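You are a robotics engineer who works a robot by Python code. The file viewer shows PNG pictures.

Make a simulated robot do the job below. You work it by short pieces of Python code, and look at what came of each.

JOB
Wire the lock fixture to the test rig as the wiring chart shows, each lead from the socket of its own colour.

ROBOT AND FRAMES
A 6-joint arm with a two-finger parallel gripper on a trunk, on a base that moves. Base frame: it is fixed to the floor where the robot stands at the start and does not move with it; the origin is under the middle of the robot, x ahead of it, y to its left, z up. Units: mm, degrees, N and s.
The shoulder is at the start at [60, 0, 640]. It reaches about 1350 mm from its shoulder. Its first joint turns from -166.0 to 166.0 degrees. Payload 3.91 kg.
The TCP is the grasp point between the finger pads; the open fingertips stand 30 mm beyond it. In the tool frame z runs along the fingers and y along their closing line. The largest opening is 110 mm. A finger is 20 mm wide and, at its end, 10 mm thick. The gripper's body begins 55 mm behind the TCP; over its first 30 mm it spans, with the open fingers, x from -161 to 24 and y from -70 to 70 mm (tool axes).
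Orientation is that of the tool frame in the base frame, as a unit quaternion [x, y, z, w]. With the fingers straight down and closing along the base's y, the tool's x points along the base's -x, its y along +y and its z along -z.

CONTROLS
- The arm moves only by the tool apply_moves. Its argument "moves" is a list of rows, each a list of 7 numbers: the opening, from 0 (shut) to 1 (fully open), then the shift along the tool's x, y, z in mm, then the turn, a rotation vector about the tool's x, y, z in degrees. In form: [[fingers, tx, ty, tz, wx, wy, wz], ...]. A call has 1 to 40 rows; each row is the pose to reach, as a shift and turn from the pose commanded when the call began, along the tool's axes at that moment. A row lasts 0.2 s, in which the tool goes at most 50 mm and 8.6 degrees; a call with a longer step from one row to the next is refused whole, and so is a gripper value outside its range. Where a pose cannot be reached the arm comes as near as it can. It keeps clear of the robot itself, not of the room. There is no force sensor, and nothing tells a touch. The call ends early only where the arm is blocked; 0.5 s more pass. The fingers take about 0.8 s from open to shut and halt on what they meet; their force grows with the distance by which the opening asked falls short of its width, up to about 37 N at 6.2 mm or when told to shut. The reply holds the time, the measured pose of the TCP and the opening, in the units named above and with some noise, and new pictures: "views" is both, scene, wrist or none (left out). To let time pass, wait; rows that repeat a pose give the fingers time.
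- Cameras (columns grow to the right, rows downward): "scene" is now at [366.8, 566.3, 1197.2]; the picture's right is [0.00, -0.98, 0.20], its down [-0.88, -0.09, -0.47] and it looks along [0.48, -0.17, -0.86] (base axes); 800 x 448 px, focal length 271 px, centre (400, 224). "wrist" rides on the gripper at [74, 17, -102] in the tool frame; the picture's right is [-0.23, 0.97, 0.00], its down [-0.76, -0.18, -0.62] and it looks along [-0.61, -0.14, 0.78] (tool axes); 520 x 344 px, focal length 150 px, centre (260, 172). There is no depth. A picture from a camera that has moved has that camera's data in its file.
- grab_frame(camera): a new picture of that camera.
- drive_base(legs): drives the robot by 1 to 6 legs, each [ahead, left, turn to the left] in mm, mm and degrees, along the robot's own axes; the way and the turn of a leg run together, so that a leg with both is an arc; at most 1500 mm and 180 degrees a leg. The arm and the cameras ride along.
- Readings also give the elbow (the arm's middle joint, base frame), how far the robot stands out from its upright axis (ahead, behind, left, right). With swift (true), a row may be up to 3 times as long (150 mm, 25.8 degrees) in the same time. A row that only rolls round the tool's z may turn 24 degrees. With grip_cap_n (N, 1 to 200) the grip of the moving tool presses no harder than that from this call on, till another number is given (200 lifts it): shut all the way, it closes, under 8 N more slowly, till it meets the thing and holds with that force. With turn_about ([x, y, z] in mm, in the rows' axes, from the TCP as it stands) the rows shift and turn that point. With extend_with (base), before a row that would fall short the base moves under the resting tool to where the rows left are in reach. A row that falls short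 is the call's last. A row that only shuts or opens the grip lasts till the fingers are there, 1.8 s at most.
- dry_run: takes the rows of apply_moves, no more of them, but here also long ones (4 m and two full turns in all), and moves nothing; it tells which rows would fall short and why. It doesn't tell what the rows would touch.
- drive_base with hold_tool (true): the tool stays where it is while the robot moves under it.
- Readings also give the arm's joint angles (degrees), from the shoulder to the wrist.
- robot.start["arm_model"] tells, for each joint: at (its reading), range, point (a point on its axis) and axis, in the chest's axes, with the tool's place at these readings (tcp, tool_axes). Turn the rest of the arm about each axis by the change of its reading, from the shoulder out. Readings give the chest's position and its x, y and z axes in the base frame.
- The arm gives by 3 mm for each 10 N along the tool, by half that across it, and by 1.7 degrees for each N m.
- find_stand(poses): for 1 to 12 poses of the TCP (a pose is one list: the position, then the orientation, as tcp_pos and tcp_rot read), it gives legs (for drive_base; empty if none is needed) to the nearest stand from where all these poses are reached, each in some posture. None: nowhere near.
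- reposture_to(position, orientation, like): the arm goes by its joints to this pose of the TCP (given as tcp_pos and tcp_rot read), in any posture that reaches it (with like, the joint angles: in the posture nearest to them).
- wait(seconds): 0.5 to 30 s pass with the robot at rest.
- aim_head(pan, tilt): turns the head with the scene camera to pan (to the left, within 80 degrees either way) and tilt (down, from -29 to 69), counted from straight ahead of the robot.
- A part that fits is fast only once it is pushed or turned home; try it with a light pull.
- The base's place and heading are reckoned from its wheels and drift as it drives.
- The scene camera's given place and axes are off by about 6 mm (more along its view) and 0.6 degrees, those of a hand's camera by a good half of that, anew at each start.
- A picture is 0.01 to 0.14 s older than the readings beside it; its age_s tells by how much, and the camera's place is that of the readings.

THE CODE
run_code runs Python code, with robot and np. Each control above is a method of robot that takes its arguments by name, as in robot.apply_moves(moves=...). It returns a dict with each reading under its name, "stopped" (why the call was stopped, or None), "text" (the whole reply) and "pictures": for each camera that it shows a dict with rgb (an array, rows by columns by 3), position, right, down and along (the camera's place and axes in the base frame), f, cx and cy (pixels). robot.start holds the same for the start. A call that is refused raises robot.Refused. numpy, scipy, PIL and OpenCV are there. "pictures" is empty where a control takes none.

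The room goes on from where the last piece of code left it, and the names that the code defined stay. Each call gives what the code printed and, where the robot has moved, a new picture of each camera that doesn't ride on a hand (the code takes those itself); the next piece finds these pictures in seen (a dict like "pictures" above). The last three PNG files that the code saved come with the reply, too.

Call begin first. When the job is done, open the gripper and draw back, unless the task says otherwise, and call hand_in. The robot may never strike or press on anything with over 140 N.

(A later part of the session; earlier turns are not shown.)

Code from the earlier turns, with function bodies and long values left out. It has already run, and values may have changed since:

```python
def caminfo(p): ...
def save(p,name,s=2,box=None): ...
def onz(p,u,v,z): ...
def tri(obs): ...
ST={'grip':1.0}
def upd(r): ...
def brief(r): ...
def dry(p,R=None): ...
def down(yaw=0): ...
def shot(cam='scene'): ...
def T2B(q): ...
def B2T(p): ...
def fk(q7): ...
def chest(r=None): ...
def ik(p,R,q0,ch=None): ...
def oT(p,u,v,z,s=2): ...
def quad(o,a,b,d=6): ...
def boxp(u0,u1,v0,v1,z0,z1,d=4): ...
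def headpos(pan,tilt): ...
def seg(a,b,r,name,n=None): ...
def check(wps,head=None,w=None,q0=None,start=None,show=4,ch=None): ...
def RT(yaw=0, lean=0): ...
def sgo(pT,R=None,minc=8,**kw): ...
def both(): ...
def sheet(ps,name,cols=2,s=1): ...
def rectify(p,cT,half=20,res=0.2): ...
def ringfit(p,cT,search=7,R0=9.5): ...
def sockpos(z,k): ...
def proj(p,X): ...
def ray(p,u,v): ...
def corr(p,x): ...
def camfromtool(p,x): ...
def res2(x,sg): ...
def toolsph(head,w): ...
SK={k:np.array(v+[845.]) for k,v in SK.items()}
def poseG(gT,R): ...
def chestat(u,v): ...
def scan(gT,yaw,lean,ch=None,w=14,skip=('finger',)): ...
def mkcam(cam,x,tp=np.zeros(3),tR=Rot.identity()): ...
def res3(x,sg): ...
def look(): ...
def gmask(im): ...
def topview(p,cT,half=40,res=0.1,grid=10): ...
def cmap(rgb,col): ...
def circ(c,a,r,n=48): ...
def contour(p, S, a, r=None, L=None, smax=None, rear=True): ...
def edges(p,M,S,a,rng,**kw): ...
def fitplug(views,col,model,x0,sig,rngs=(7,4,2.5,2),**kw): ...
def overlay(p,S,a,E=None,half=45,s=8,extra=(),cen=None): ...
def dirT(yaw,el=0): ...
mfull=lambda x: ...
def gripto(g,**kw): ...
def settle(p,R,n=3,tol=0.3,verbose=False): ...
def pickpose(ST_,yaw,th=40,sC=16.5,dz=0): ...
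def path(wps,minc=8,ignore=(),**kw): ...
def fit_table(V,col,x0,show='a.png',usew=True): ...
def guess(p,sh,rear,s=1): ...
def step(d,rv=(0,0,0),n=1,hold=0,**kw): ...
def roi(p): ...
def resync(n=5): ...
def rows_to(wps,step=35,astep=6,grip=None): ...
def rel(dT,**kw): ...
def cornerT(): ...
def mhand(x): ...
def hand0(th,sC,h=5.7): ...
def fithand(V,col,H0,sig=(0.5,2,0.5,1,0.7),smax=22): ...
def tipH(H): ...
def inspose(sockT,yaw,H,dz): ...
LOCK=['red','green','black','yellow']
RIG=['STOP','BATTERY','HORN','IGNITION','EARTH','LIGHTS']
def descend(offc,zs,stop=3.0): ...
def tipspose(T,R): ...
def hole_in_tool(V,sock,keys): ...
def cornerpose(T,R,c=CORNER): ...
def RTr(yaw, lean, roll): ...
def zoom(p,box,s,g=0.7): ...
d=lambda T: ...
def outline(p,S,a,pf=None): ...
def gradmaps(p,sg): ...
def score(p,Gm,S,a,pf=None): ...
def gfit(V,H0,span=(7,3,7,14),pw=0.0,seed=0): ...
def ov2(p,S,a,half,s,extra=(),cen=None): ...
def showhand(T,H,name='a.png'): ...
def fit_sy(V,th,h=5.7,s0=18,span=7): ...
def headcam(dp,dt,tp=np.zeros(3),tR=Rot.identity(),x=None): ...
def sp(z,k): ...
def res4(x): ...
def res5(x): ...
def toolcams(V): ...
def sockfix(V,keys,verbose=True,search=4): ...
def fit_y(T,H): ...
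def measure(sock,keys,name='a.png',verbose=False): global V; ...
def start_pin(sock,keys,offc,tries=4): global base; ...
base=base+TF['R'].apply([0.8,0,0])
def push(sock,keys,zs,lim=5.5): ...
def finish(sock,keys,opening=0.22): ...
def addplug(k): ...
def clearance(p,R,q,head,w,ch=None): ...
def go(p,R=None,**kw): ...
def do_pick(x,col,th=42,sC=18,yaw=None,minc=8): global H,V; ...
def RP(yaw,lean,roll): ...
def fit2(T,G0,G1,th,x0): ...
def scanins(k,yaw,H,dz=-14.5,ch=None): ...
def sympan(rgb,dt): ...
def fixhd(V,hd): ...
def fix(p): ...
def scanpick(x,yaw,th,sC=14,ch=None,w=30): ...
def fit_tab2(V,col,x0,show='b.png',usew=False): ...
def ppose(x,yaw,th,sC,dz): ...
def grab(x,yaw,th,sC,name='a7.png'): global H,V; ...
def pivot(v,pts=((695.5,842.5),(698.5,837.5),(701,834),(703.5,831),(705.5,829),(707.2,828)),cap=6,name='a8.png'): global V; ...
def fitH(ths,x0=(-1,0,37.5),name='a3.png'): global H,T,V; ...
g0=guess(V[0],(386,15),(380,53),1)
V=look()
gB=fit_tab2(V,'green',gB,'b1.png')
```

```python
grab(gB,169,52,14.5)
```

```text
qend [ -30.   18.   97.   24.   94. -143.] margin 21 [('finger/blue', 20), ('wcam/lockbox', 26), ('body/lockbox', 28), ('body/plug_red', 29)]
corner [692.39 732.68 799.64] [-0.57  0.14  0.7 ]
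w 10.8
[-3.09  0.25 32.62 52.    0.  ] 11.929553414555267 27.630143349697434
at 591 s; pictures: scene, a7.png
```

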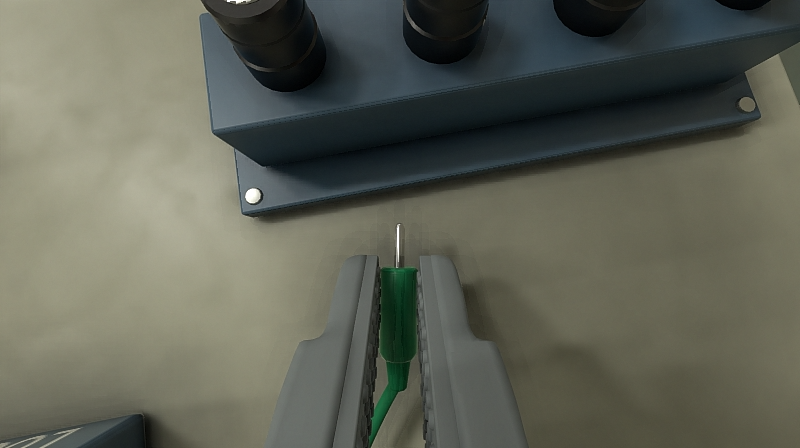

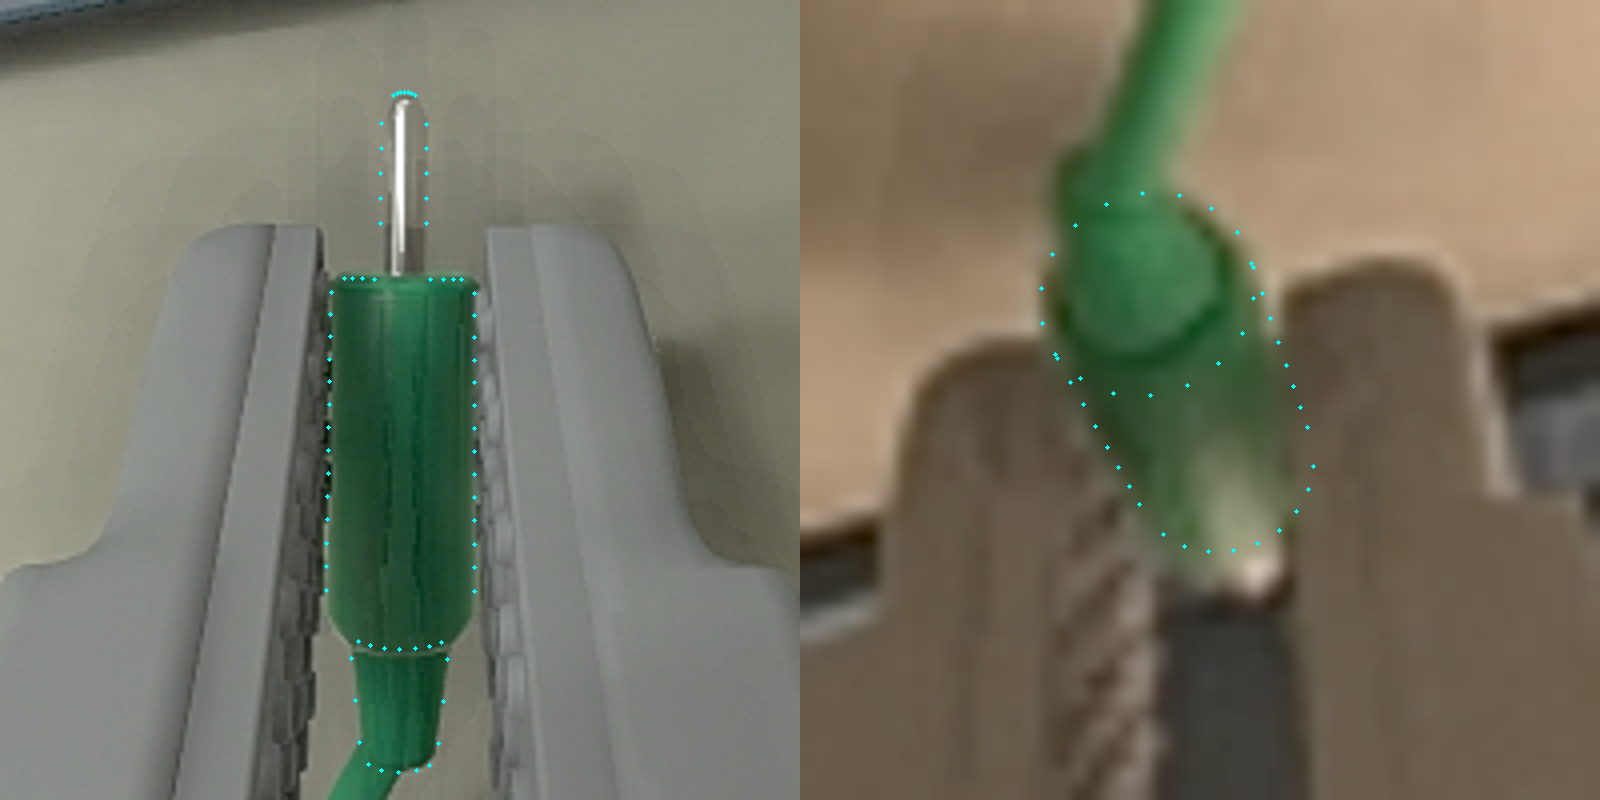

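```python
wps=[tipspose([690,730,880],RT(171,25)),tipspose([685,660,900],RT(177,8)),tipspose([685,600,880],RT(180,0)),tipspose([692,599,850],RT(180,0))]
path(wps,step=15)
V=look(); save(V[1],'w.png',2); print(sockfix(V,LOCK,False))
```

```text
qend [ -28.   -0.  111.   -0.   69. -152.] margin 20 [('finger/lockbox', 18), ('finger/blue', 35), ('finger/table', 36), ('body/plug_red', 41)]
(array([ 0.33, -0.22,  0.76, -0.01, -0.02, -0.1 ]), (1, 4))
at 597 s; pictures: scene, w.png
```

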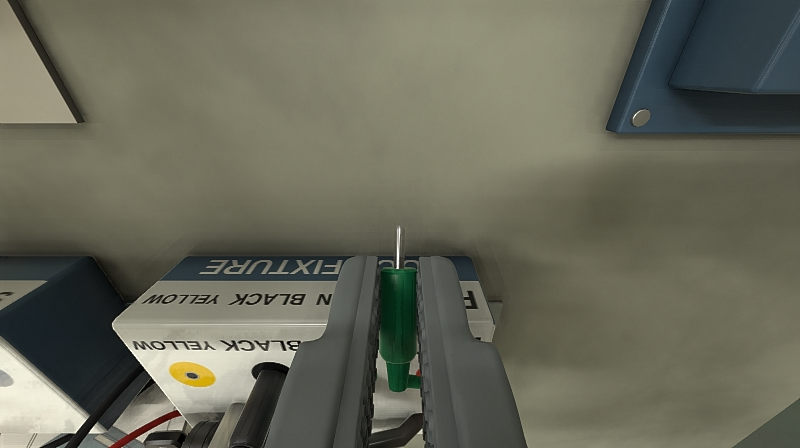

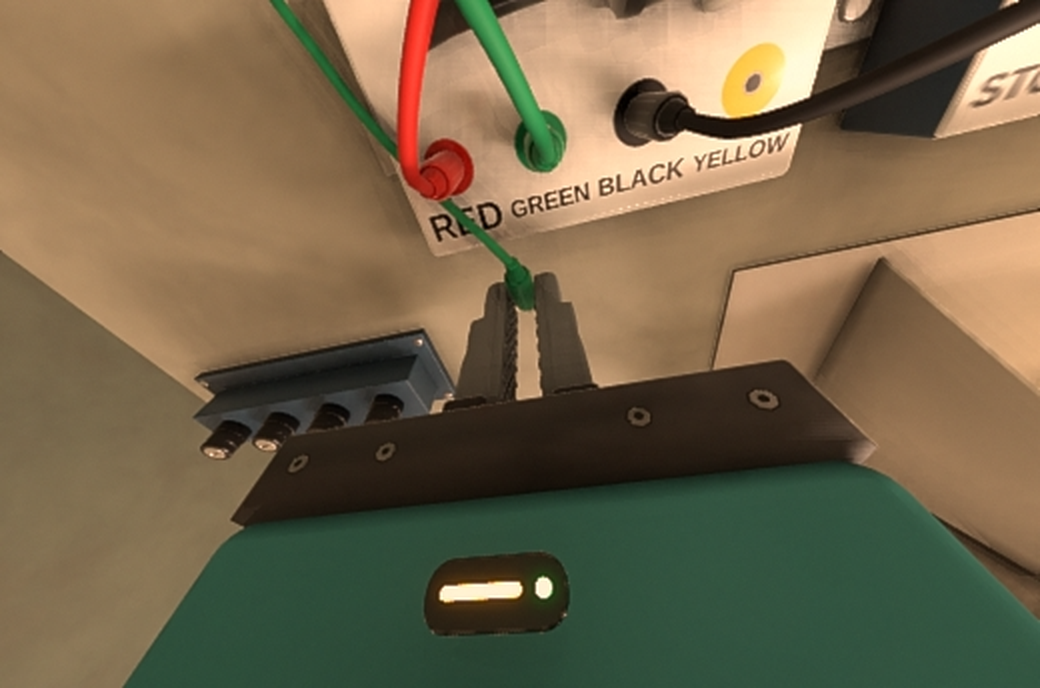

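```python
pivot(599,pts=((696,841),(699,836.5),(701.5,833),(704,830),(706,828.5),(707.8,827.5),(709.3,827.5)))
```

```text
699 836.5 [-1.07  0.53  1.7 ] 11.3
701.5 833 [-1.94  0.72  0.5 ] 11.3
704 830 [-2.24  0.53  1.2 ] 11.3
706 828.5 [-2.61 -0.09  1.5 ] 11.2
707.8 827.5 [-1.62  1.16  1.3 ] 11.2
709.3 827.5 [-1.89 -0.21  1.9 ] 11.3
at 607 s; pictures: scene, a8.png
```

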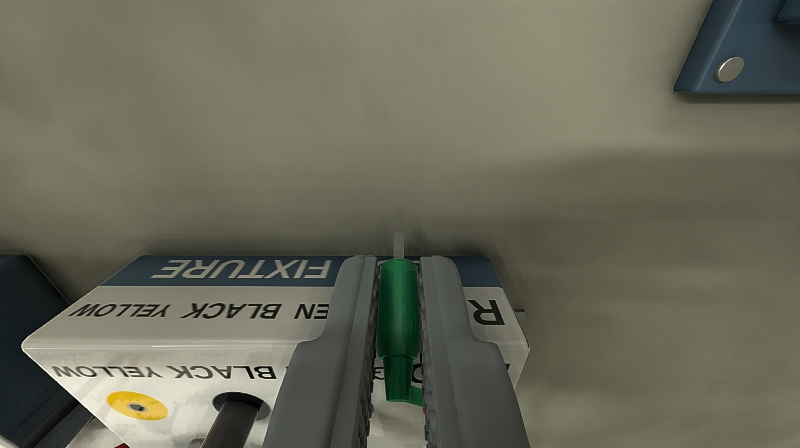

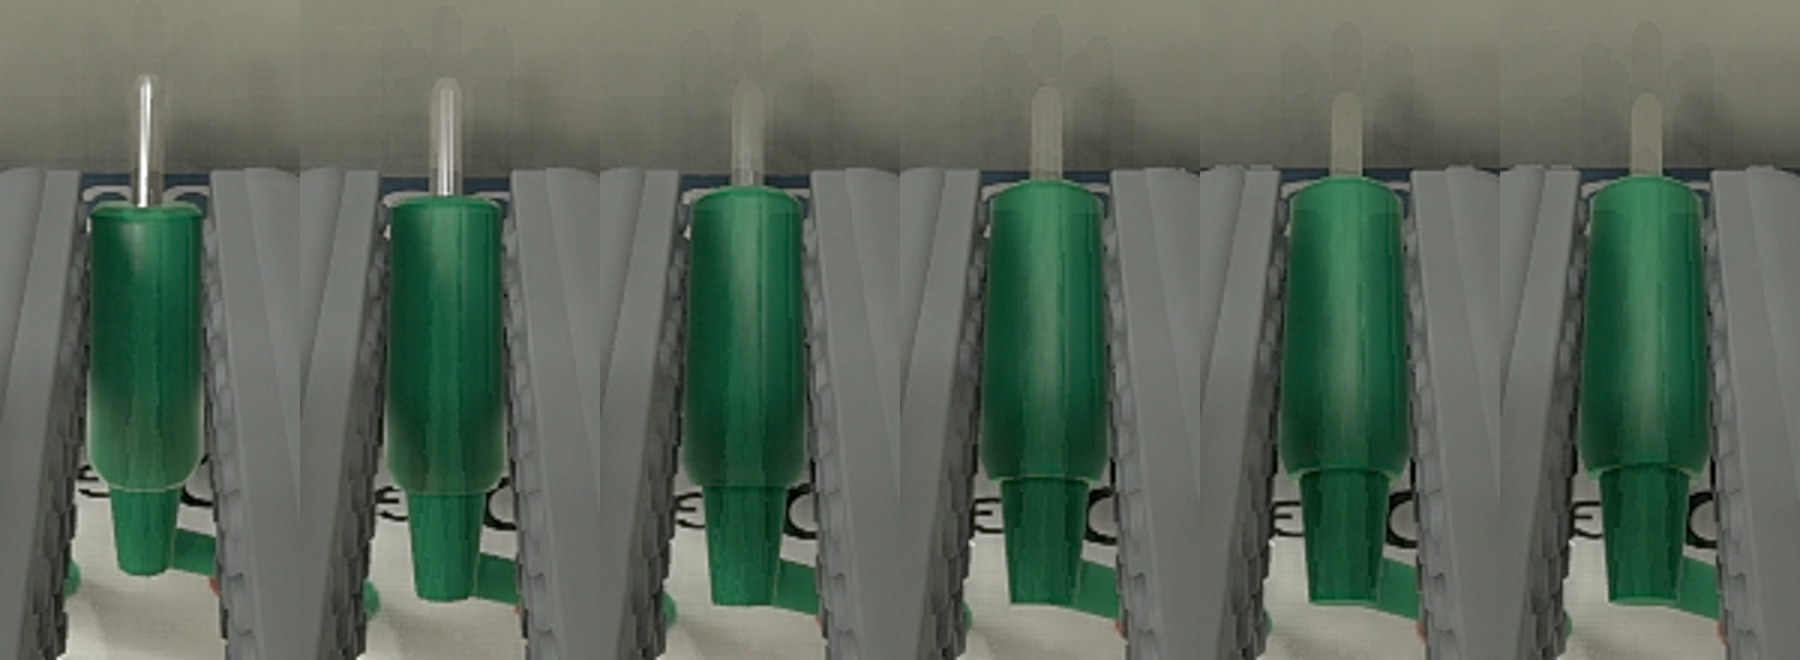

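```python
go(*tipspose([707.5,599,828],RT(180,0)),step=2,blend=0)
gripto(0.0,grip_cap_n=200); print(ST['w'])
go(*tipspose([698,599,836],RT(180,0)),step=4,blend=0)
go(*tipspose([698,599,890],RT(180,0)),step=10,blend=0)
fitH(range(14,32,2),x0=(-2,0,35))
```

```text
10.7
14 [-1.34  0.2  34.97] 45.7 30.8 14.9 [-4.88  0.2  49.13]
16 [-1.89  0.17 34.83] 46.4 31.9 14.4 [-5.91  0.17 48.86]
18 [-3.51  0.29 32.52] 48.4 35.7 12.7 [-8.02  0.29 46.41]
20 [-3.4   0.21 32.61] 50.6 35.0 15.6 [-8.39  0.21 46.33]
22 [-3.5   0.21 32.71] 50.0 33.4 16.5 [-8.97  0.21 46.25]
24 [-4.11  0.22 32.54] 50.2 32.7 17.5 [-10.05   0.22  45.88]
26 [-4.5   0.2  32.38] 51.6 32.6 18.9 [-10.9   0.2  45.5]
28 [-5.83  0.17 31.94] 49.9 31.4 18.5 [-12.69   0.17  44.83]
30 [-5.84  0.19 31.68] 50.0 32.6 17.4 [-13.14   0.19  44.32]
H [-4.5   0.2  32.38 26.    0.  ]
at 611 s; pictures: scene, a3.png
```

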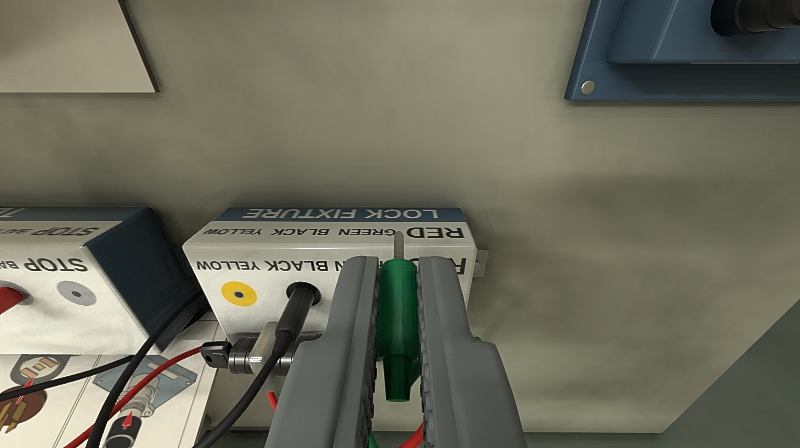

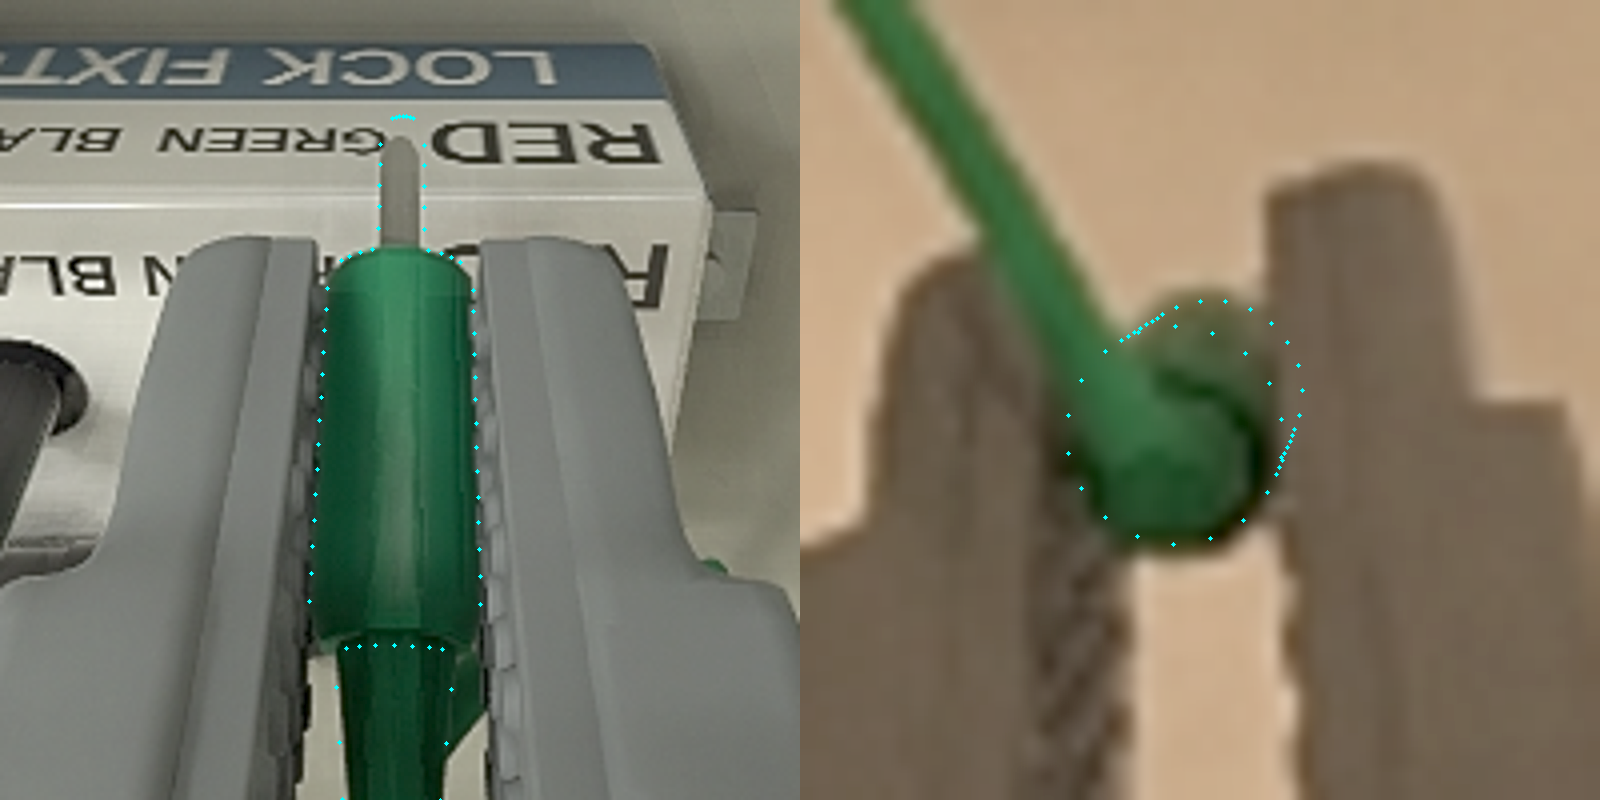

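```python
H=np.array([-3.45,0.2,32.65,21,0])
wps=[tipspose([705,620,980],RT(178,0)),tipspose([740,610,1110],RT(150,-6))]
path(wps,step=20)
V=look(); save(V[1],'w.png',2)
```

```text
qend [ -29.    2.   81.   -5.   94. -122.] margin 21 [('finger/plug_red', 48), ('finger/plug_green', 50), ('finger/plug_black', 65), ('finger/lockbox', 68)]
at 615 s; pictures: scene, w.png
```

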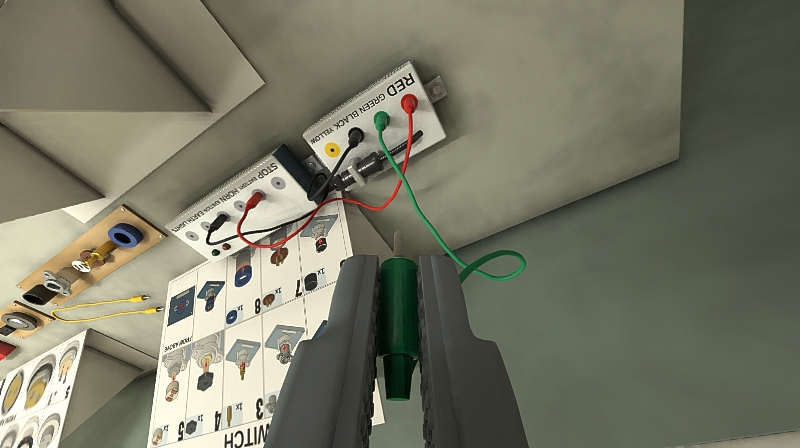

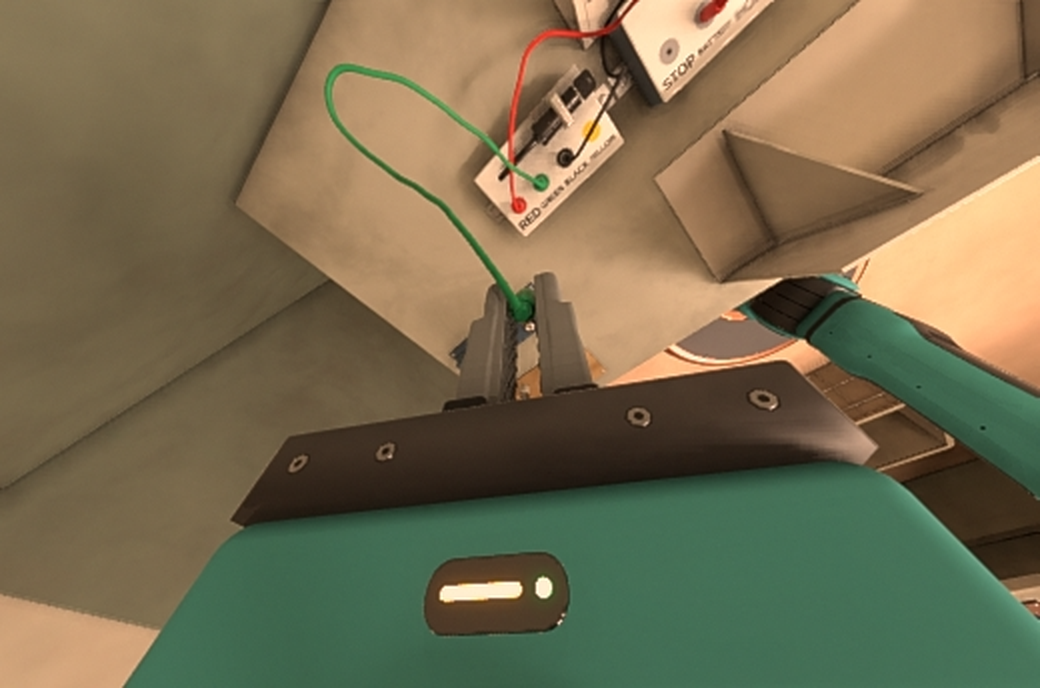

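```python
wps=[tipspose([760,590,1170],RT(100,-5)),tipspose([770,570,1210],RT(40,0)),tipspose([770,540,1210],RT(-20,0)),tipspose([770,500,1190],RT(-55,0))]
path(wps,step=20)
V=look(); save(V[1],'w.png',2)
```

```text
qend [-16.   5.  69.  -0. 106.  72.] margin 6 [('upper/table', 112), ('headpivot/wall', 145), ('head/wall', 150), ('upper/chart', 162)]
at 626 s; pictures: scene, w.png
```

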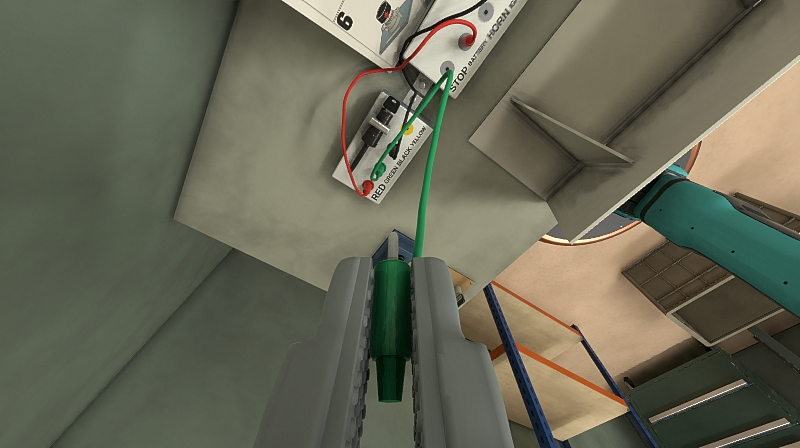

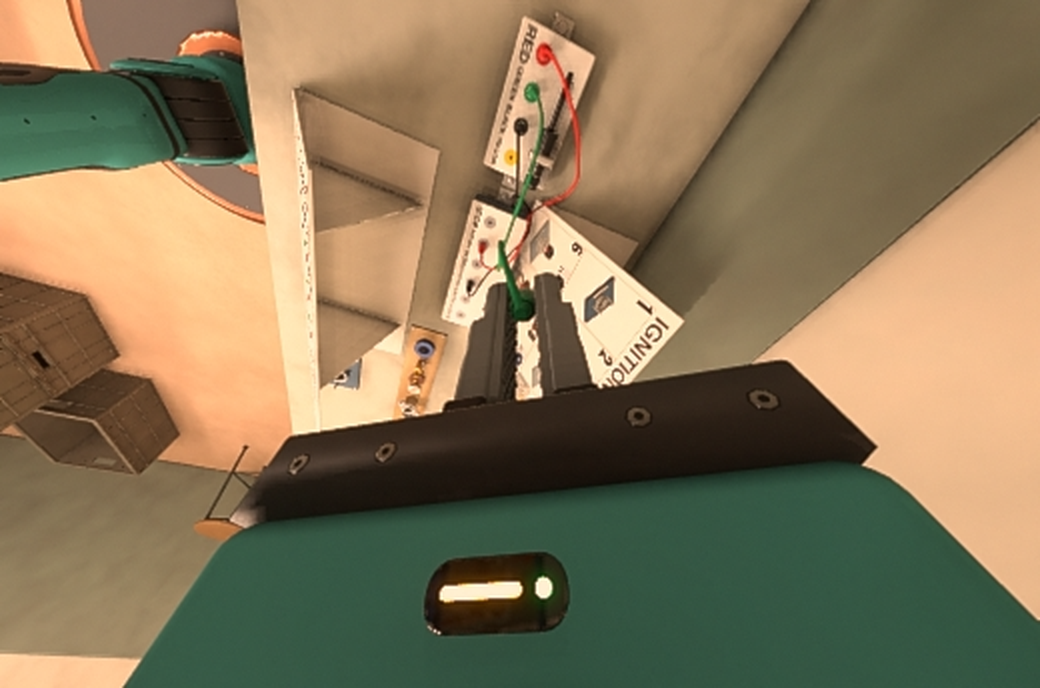

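```python
wps=[tipspose([820,440,1120],RT(-65,0)),tipspose([825,370,1030],RT(-75,0)),tipspose([810,320,975],RT(-75,-4))]
check(wps+[inspose(SK['EARTH'],-58,H,70),inspose(SK['EARTH'],-58,H,10)],show=6)
path(wps,step=15,minc=20)
V=look(); save(V[1],'w.png',2)
```

```text
qend [ 12.   4.   0. 105.  15.  86.  44.] jointmargin 11 idx 5 jump 9 [('finger/plug_IGNITION', 16), ('finger/lamps', 23), ('finger/rig', 25), ('fore/chart', 35), ('head/ign', 39), ('head/lamps', 55)]
qend [ 2.  3. 94.  4. 84. 73.] margin 11 [('head/ign', 73), ('body/ign', 75), ('finger/ign', 80), ('finger/plug_IGNITION', 103)]
at 633 s; pictures: scene, w.png
```

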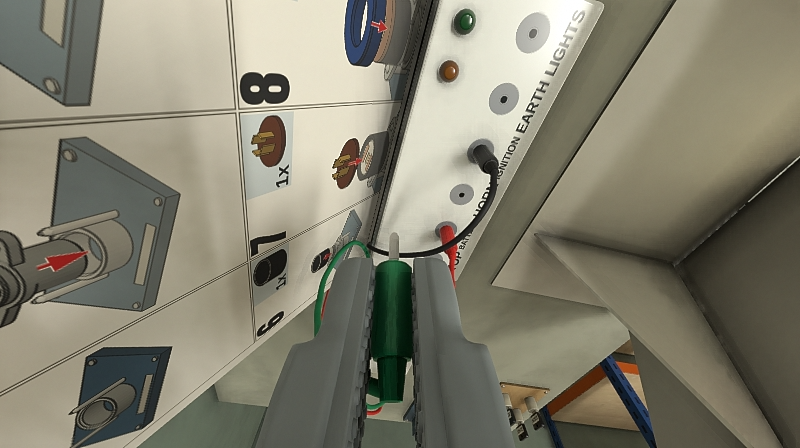

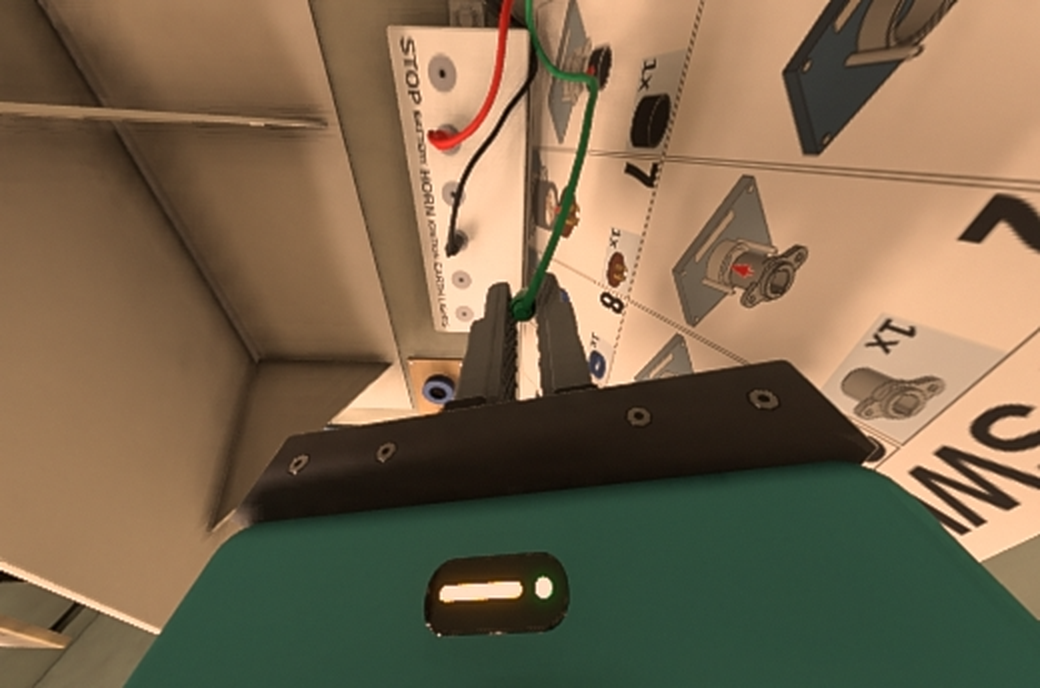

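```python
path([tipspose([790,275,945],RT(-65,-12)),inspose(SK['EARTH'],-58,H,45),inspose(SK['EARTH'],-58,H,14)],step=10)
fitH(range(16,28,2),x0=(-3,0,33))
off,offc=measure('EARTH',RIG,None,True)
```

```text
qend [ 12.   4. 105.  15.  86.  44.] margin 26 [('finger/plug_IGNITION', 16), ('finger/lamps', 26), ('finger/rig', 29), ('fore/chart', 38)]
16 [-2.01  0.2  34.34] 44.3 31.2 13.1 [-6.03  0.2  48.37]
18 [-2.83  0.22 32.88] 48.1 34.7 13.4 [-7.34  0.22 46.77]
20 [-3.04  0.22 32.97] 51.0 35.2 15.8 [-8.03  0.22 46.69]
22 [-3.43  0.22 32.9 ] 49.7 33.2 16.4 [-8.9   0.22 46.43]
24 [-3.98  0.19 32.74] 48.6 31.3 17.4 [-9.91  0.19 46.08]
26 [-4.25  0.19 32.74] 47.0 31.4 15.6 [-10.65   0.19  45.86]
H [-3.04  0.22 32.97 20.    0.  ]
   scene BATTERY [-1.05 -1.2 ] r 9.52 inl 0.77
   scene IGNITION [-0.97 -0.7 ] r 9.54 inl 0.82
   scene EARTH [-0.93 -0.65] r 9.53 inl 1.00
   scene LIGHTS [-0.87 -0.51] r 9.58 inl 1.00
   wrist BATTERY [-0.96 -0.9 ] r 9.49 inl 0.76
   wrist HORN [-0.89 -0.97] r 9.49 inl 1.00
   wrist IGNITION [-0.85 -1.  ] r 9.52 inl 0.81
  fix [ 0.81  0.6   0.55  0.11  0.01 -0.06 -0.01 -0.14] n 7 rms 0.30524029778296685
tip-hole [-1.47  0.46 14.06] cmd [-0.98  0.67 14.14] axis [-0.01  0.02 -1.  ] rings (4, 3) y 0.25 hd [ 0.14 -0.2 ]
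at 639 s; pictures: scene, a3.png
```

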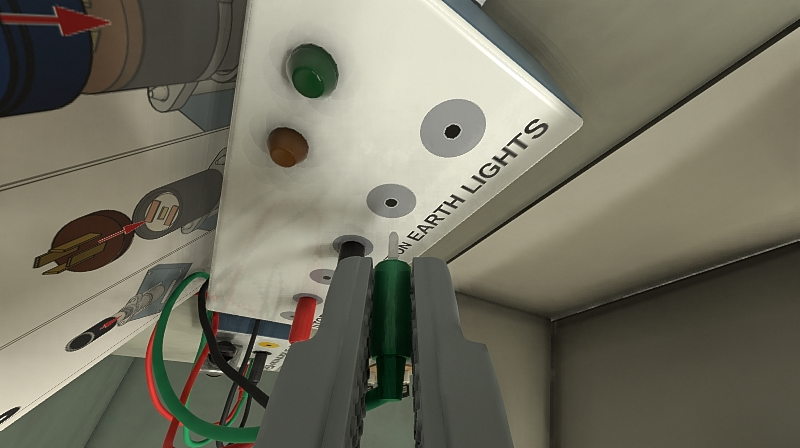

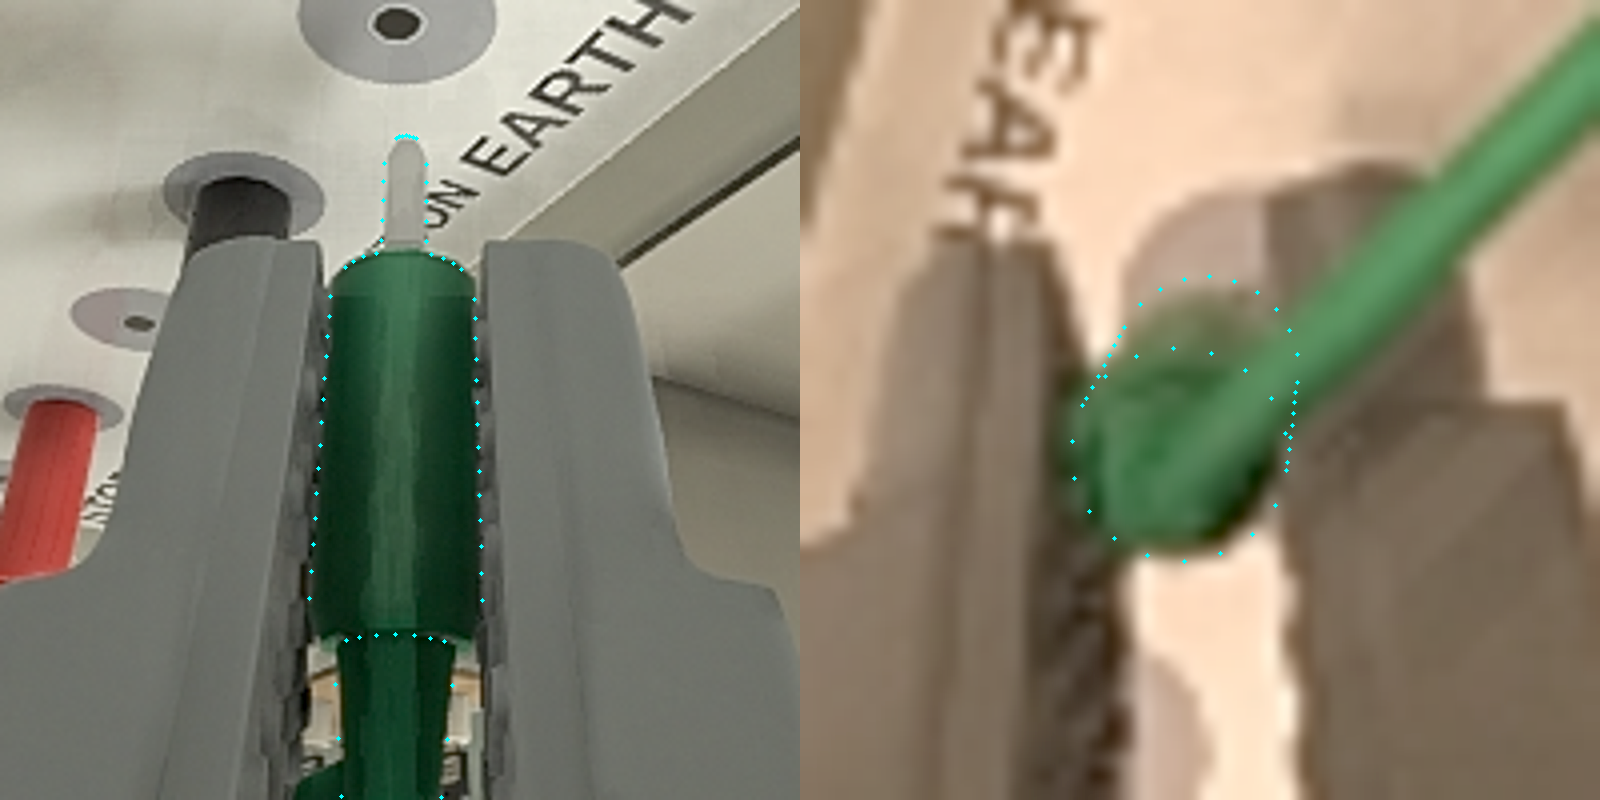

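```python
go(*inspose(SK['EARTH'],-58,H,8),step=4)
off,offc=measure('EARTH',RIG,None)
ok=start_pin('EARTH',RIG,offc); print(ok)
if ok: push('EARTH',RIG,(-8,-12.5))
```

```text
tip-hole [-0.88  1.1   9.21] cmd [-1.    1.11  8.85] axis [-0.  0. -1.] rings (4, 3) y 0.20 hd [ 0.16 -0.2 ]
tip-hole [ 0.27 -0.93  2.61] cmd [ 0.24 -0.89  2.76] axis [-0.  0. -1.] rings (2, 3) y 0.25 hd [ 0.15 -0.19]
tip-hole [ 0.55 -0.49  1.38] cmd [ 0.38 -0.53  1.19] axis [-0.  0. -1.] rings (2, 3) y 0.15 hd [ 0.15 -0.18]
err [0.49 1.   1.73] tip-hole [ 0.07  0.57 -3.19] cmd [-0.1   0.22 -3.79] axis [-0.01  0.01 -1.  ] rings (2, 3) y 0.30 hd [ 0.17 -0.22]
True
z -8 err [1.38 1.59 1.33] tip-hole [-0.07  0.57 -7.11] cmd [-0.55  0.02 -7.53] axis [-0.01  0.   -1.  ] rings (2, 3) y 0.15 hd [ 0.19 -0.21]
z -12.5 err [-0.98 -0.21  3.53] tip-hole [-0.37  0.71 -9.72] cmd [ -0.02   0.82 -10.92] axis [-0.    0.01 -1.  ] rings (1, 3) y 0.05 hd [ 0.22 -0.12]
at 646 s; pictures: scene, a.png
```

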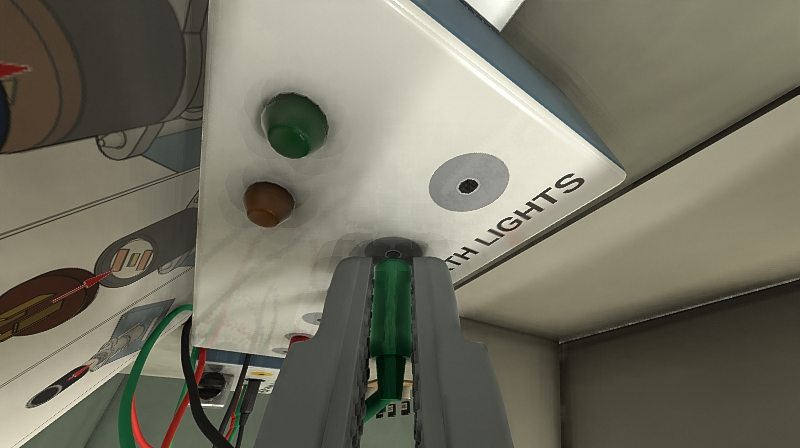

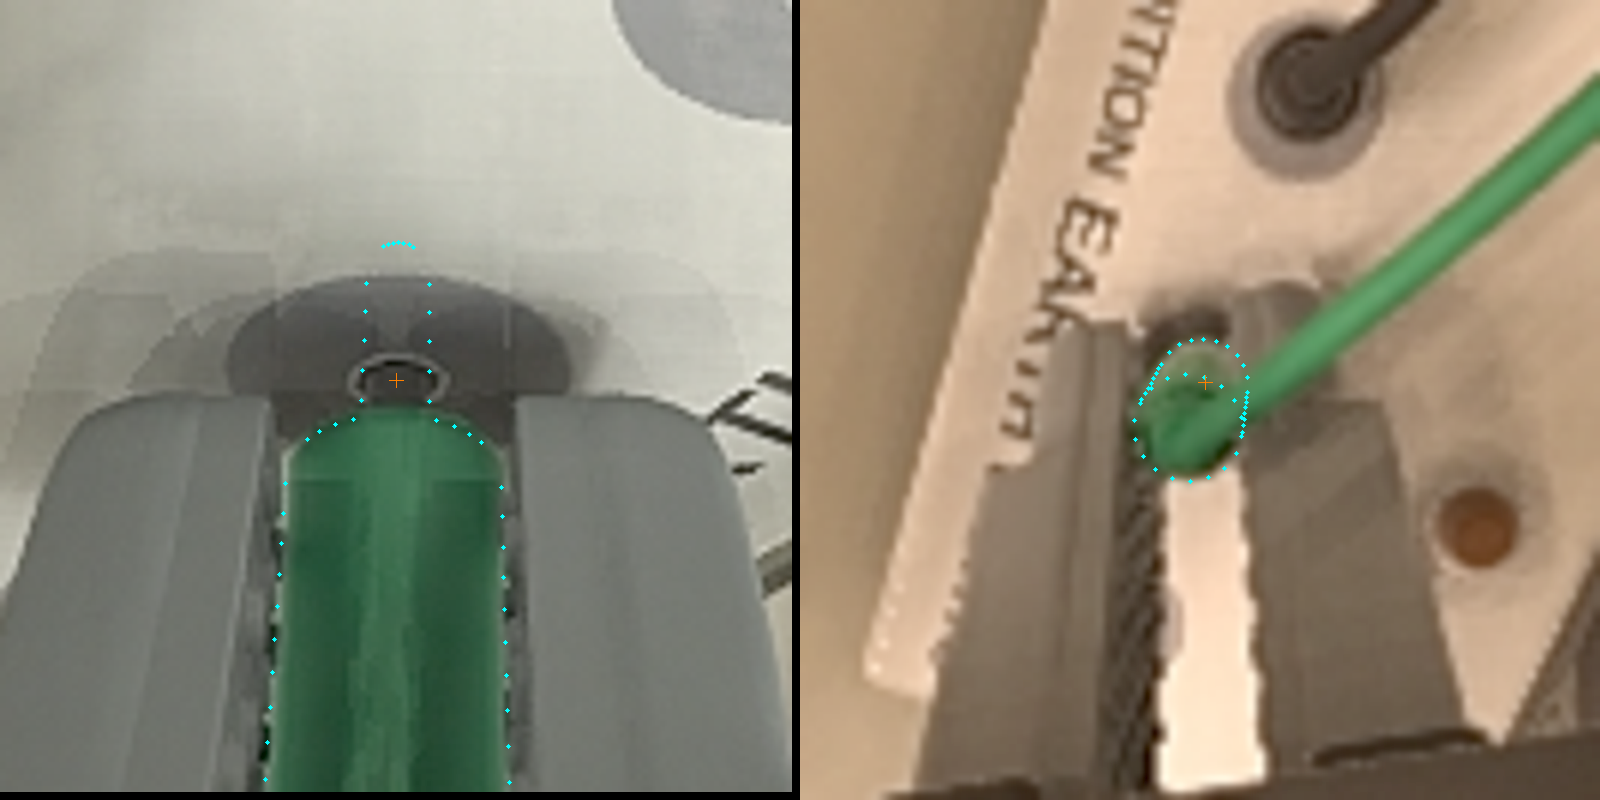

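```python
push('EARTH',RIG,(-16.5,-18))
go(base+[0,0,-14.5],step=3,blend=0); off0,_=measure('EARTH',RIG,None)
p0=ST['p'].copy()
gripto(0.16)
go(base+[0,0,-10],step=3,blend=0)
gripto(0.0); print(ST['w'])
fitH([20],x0=(-4.5,0,37))
off,offc=measure('EARTH',RIG,None)
```

```text
z -16.5 err [-0.17 -0.22  2.83] tip-hole [ -0.43   0.68 -14.31] cmd [ -0.37   0.75 -15.27] axis [-0.    0.01 -1.  ] rings (1, 3) y 0.00 hd [ 0.22 -0.12]
z -18 err [-0.27 -0.21  3.83] tip-hole [ -0.34   0.69 -14.56] cmd [ -0.16   0.61 -15.94] axis [-0.    0.01 -1.  ] rings (1, 3) y 0.10 hd [ 0.2  -0.16]
tip-hole [ -0.38   0.63 -14.51] cmd [ -0.21   0.51 -14.7 ] axis [-0.01  0.   -1.  ] rings (1, 3) y 0.05 hd [ 0.21 -0.17]
10.7
20 [-0.95  0.05 39.75] 36.4 21.4 15.0 [-5.95  0.05 53.47]
H [-0.95  0.05 39.75 20.    0.  ]
tip-hole [ -2.51   4.54 -16.51] cmd [ -2.45   4.06 -16.34] axis [-0.  0. -1.] rings (1, 3) y 0.00 hd [ 0.23 -0.12]
at 654 s; pictures: scene, a.png, a3.png
```

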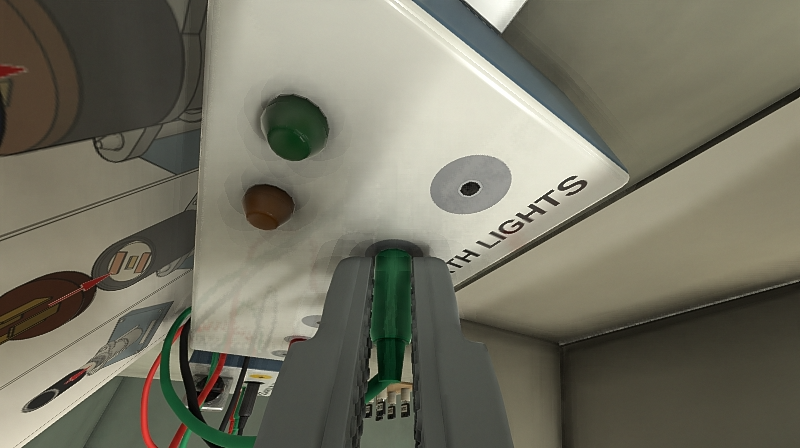

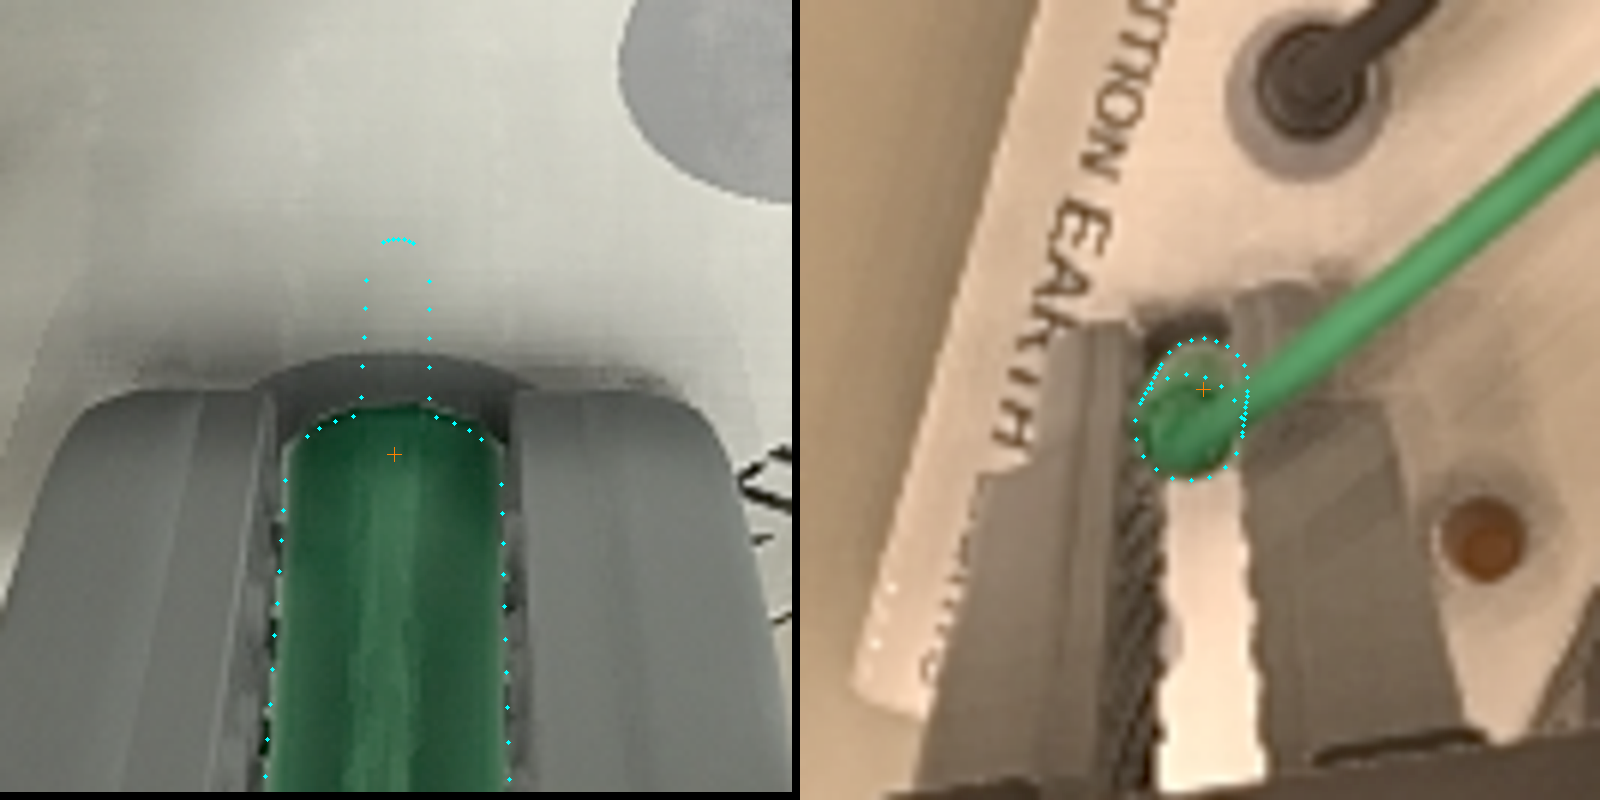

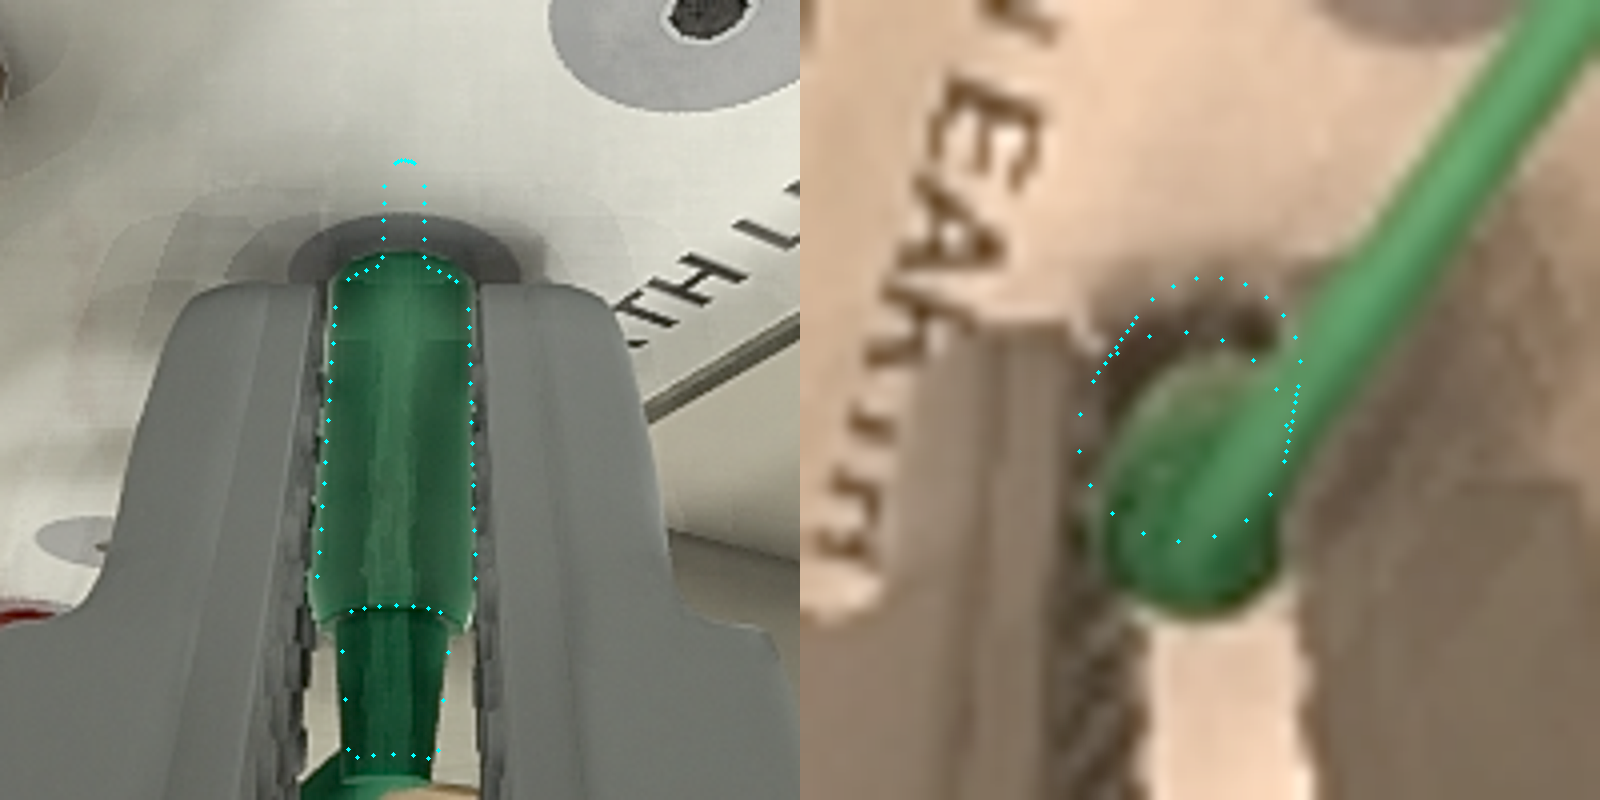

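```python
H=np.array([-3.04-1.54,0.1,32.97+4.23,20,0]); base=base+[0,0,4.5]
off,offc=measure('EARTH',RIG,None)
push('EARTH',RIG,(-20,))
finish('EARTH',RIG,0.2)
rel([0,0,35],step=8); addplug('EARTH')
V=look(); save(V[1],'w.png',2)
```

```text
tip-hole [ -0.13   0.97 -15.36] cmd [ -0.08   0.48 -15.19] axis [-0.  0. -1.] rings (1, 3) y 0.15 hd [ 0.22 -0.12]
z -20 err [-0.1   1.08  4.83] tip-hole [ -0.25   1.02 -15.56] cmd [ -0.25   0.64 -17.25] axis [-0.01  0.01 -1.  ] rings (1, 3) y 0.20 hd [ 0.22 -0.08]
pull [-0.08  1.28 -2.07] tip-hole [ -0.18   0.87 -15.39] cmd [ -0.12   0.39 -14.67] axis [-0.  0. -1.] rings (1, 3) y 0.10 hd [ 0.26 -0.13]
press [-0.39  1.22  3.43] tip-hole [ -0.14   0.89 -15.4 ] cmd [ -0.01   0.46 -16.6 ] axis [-0.    0.01 -1.  ] rings (1, 3) y 0.10 hd [ 0.27 -0.11]
at 661 s; pictures: scene, a.png, w.png
```

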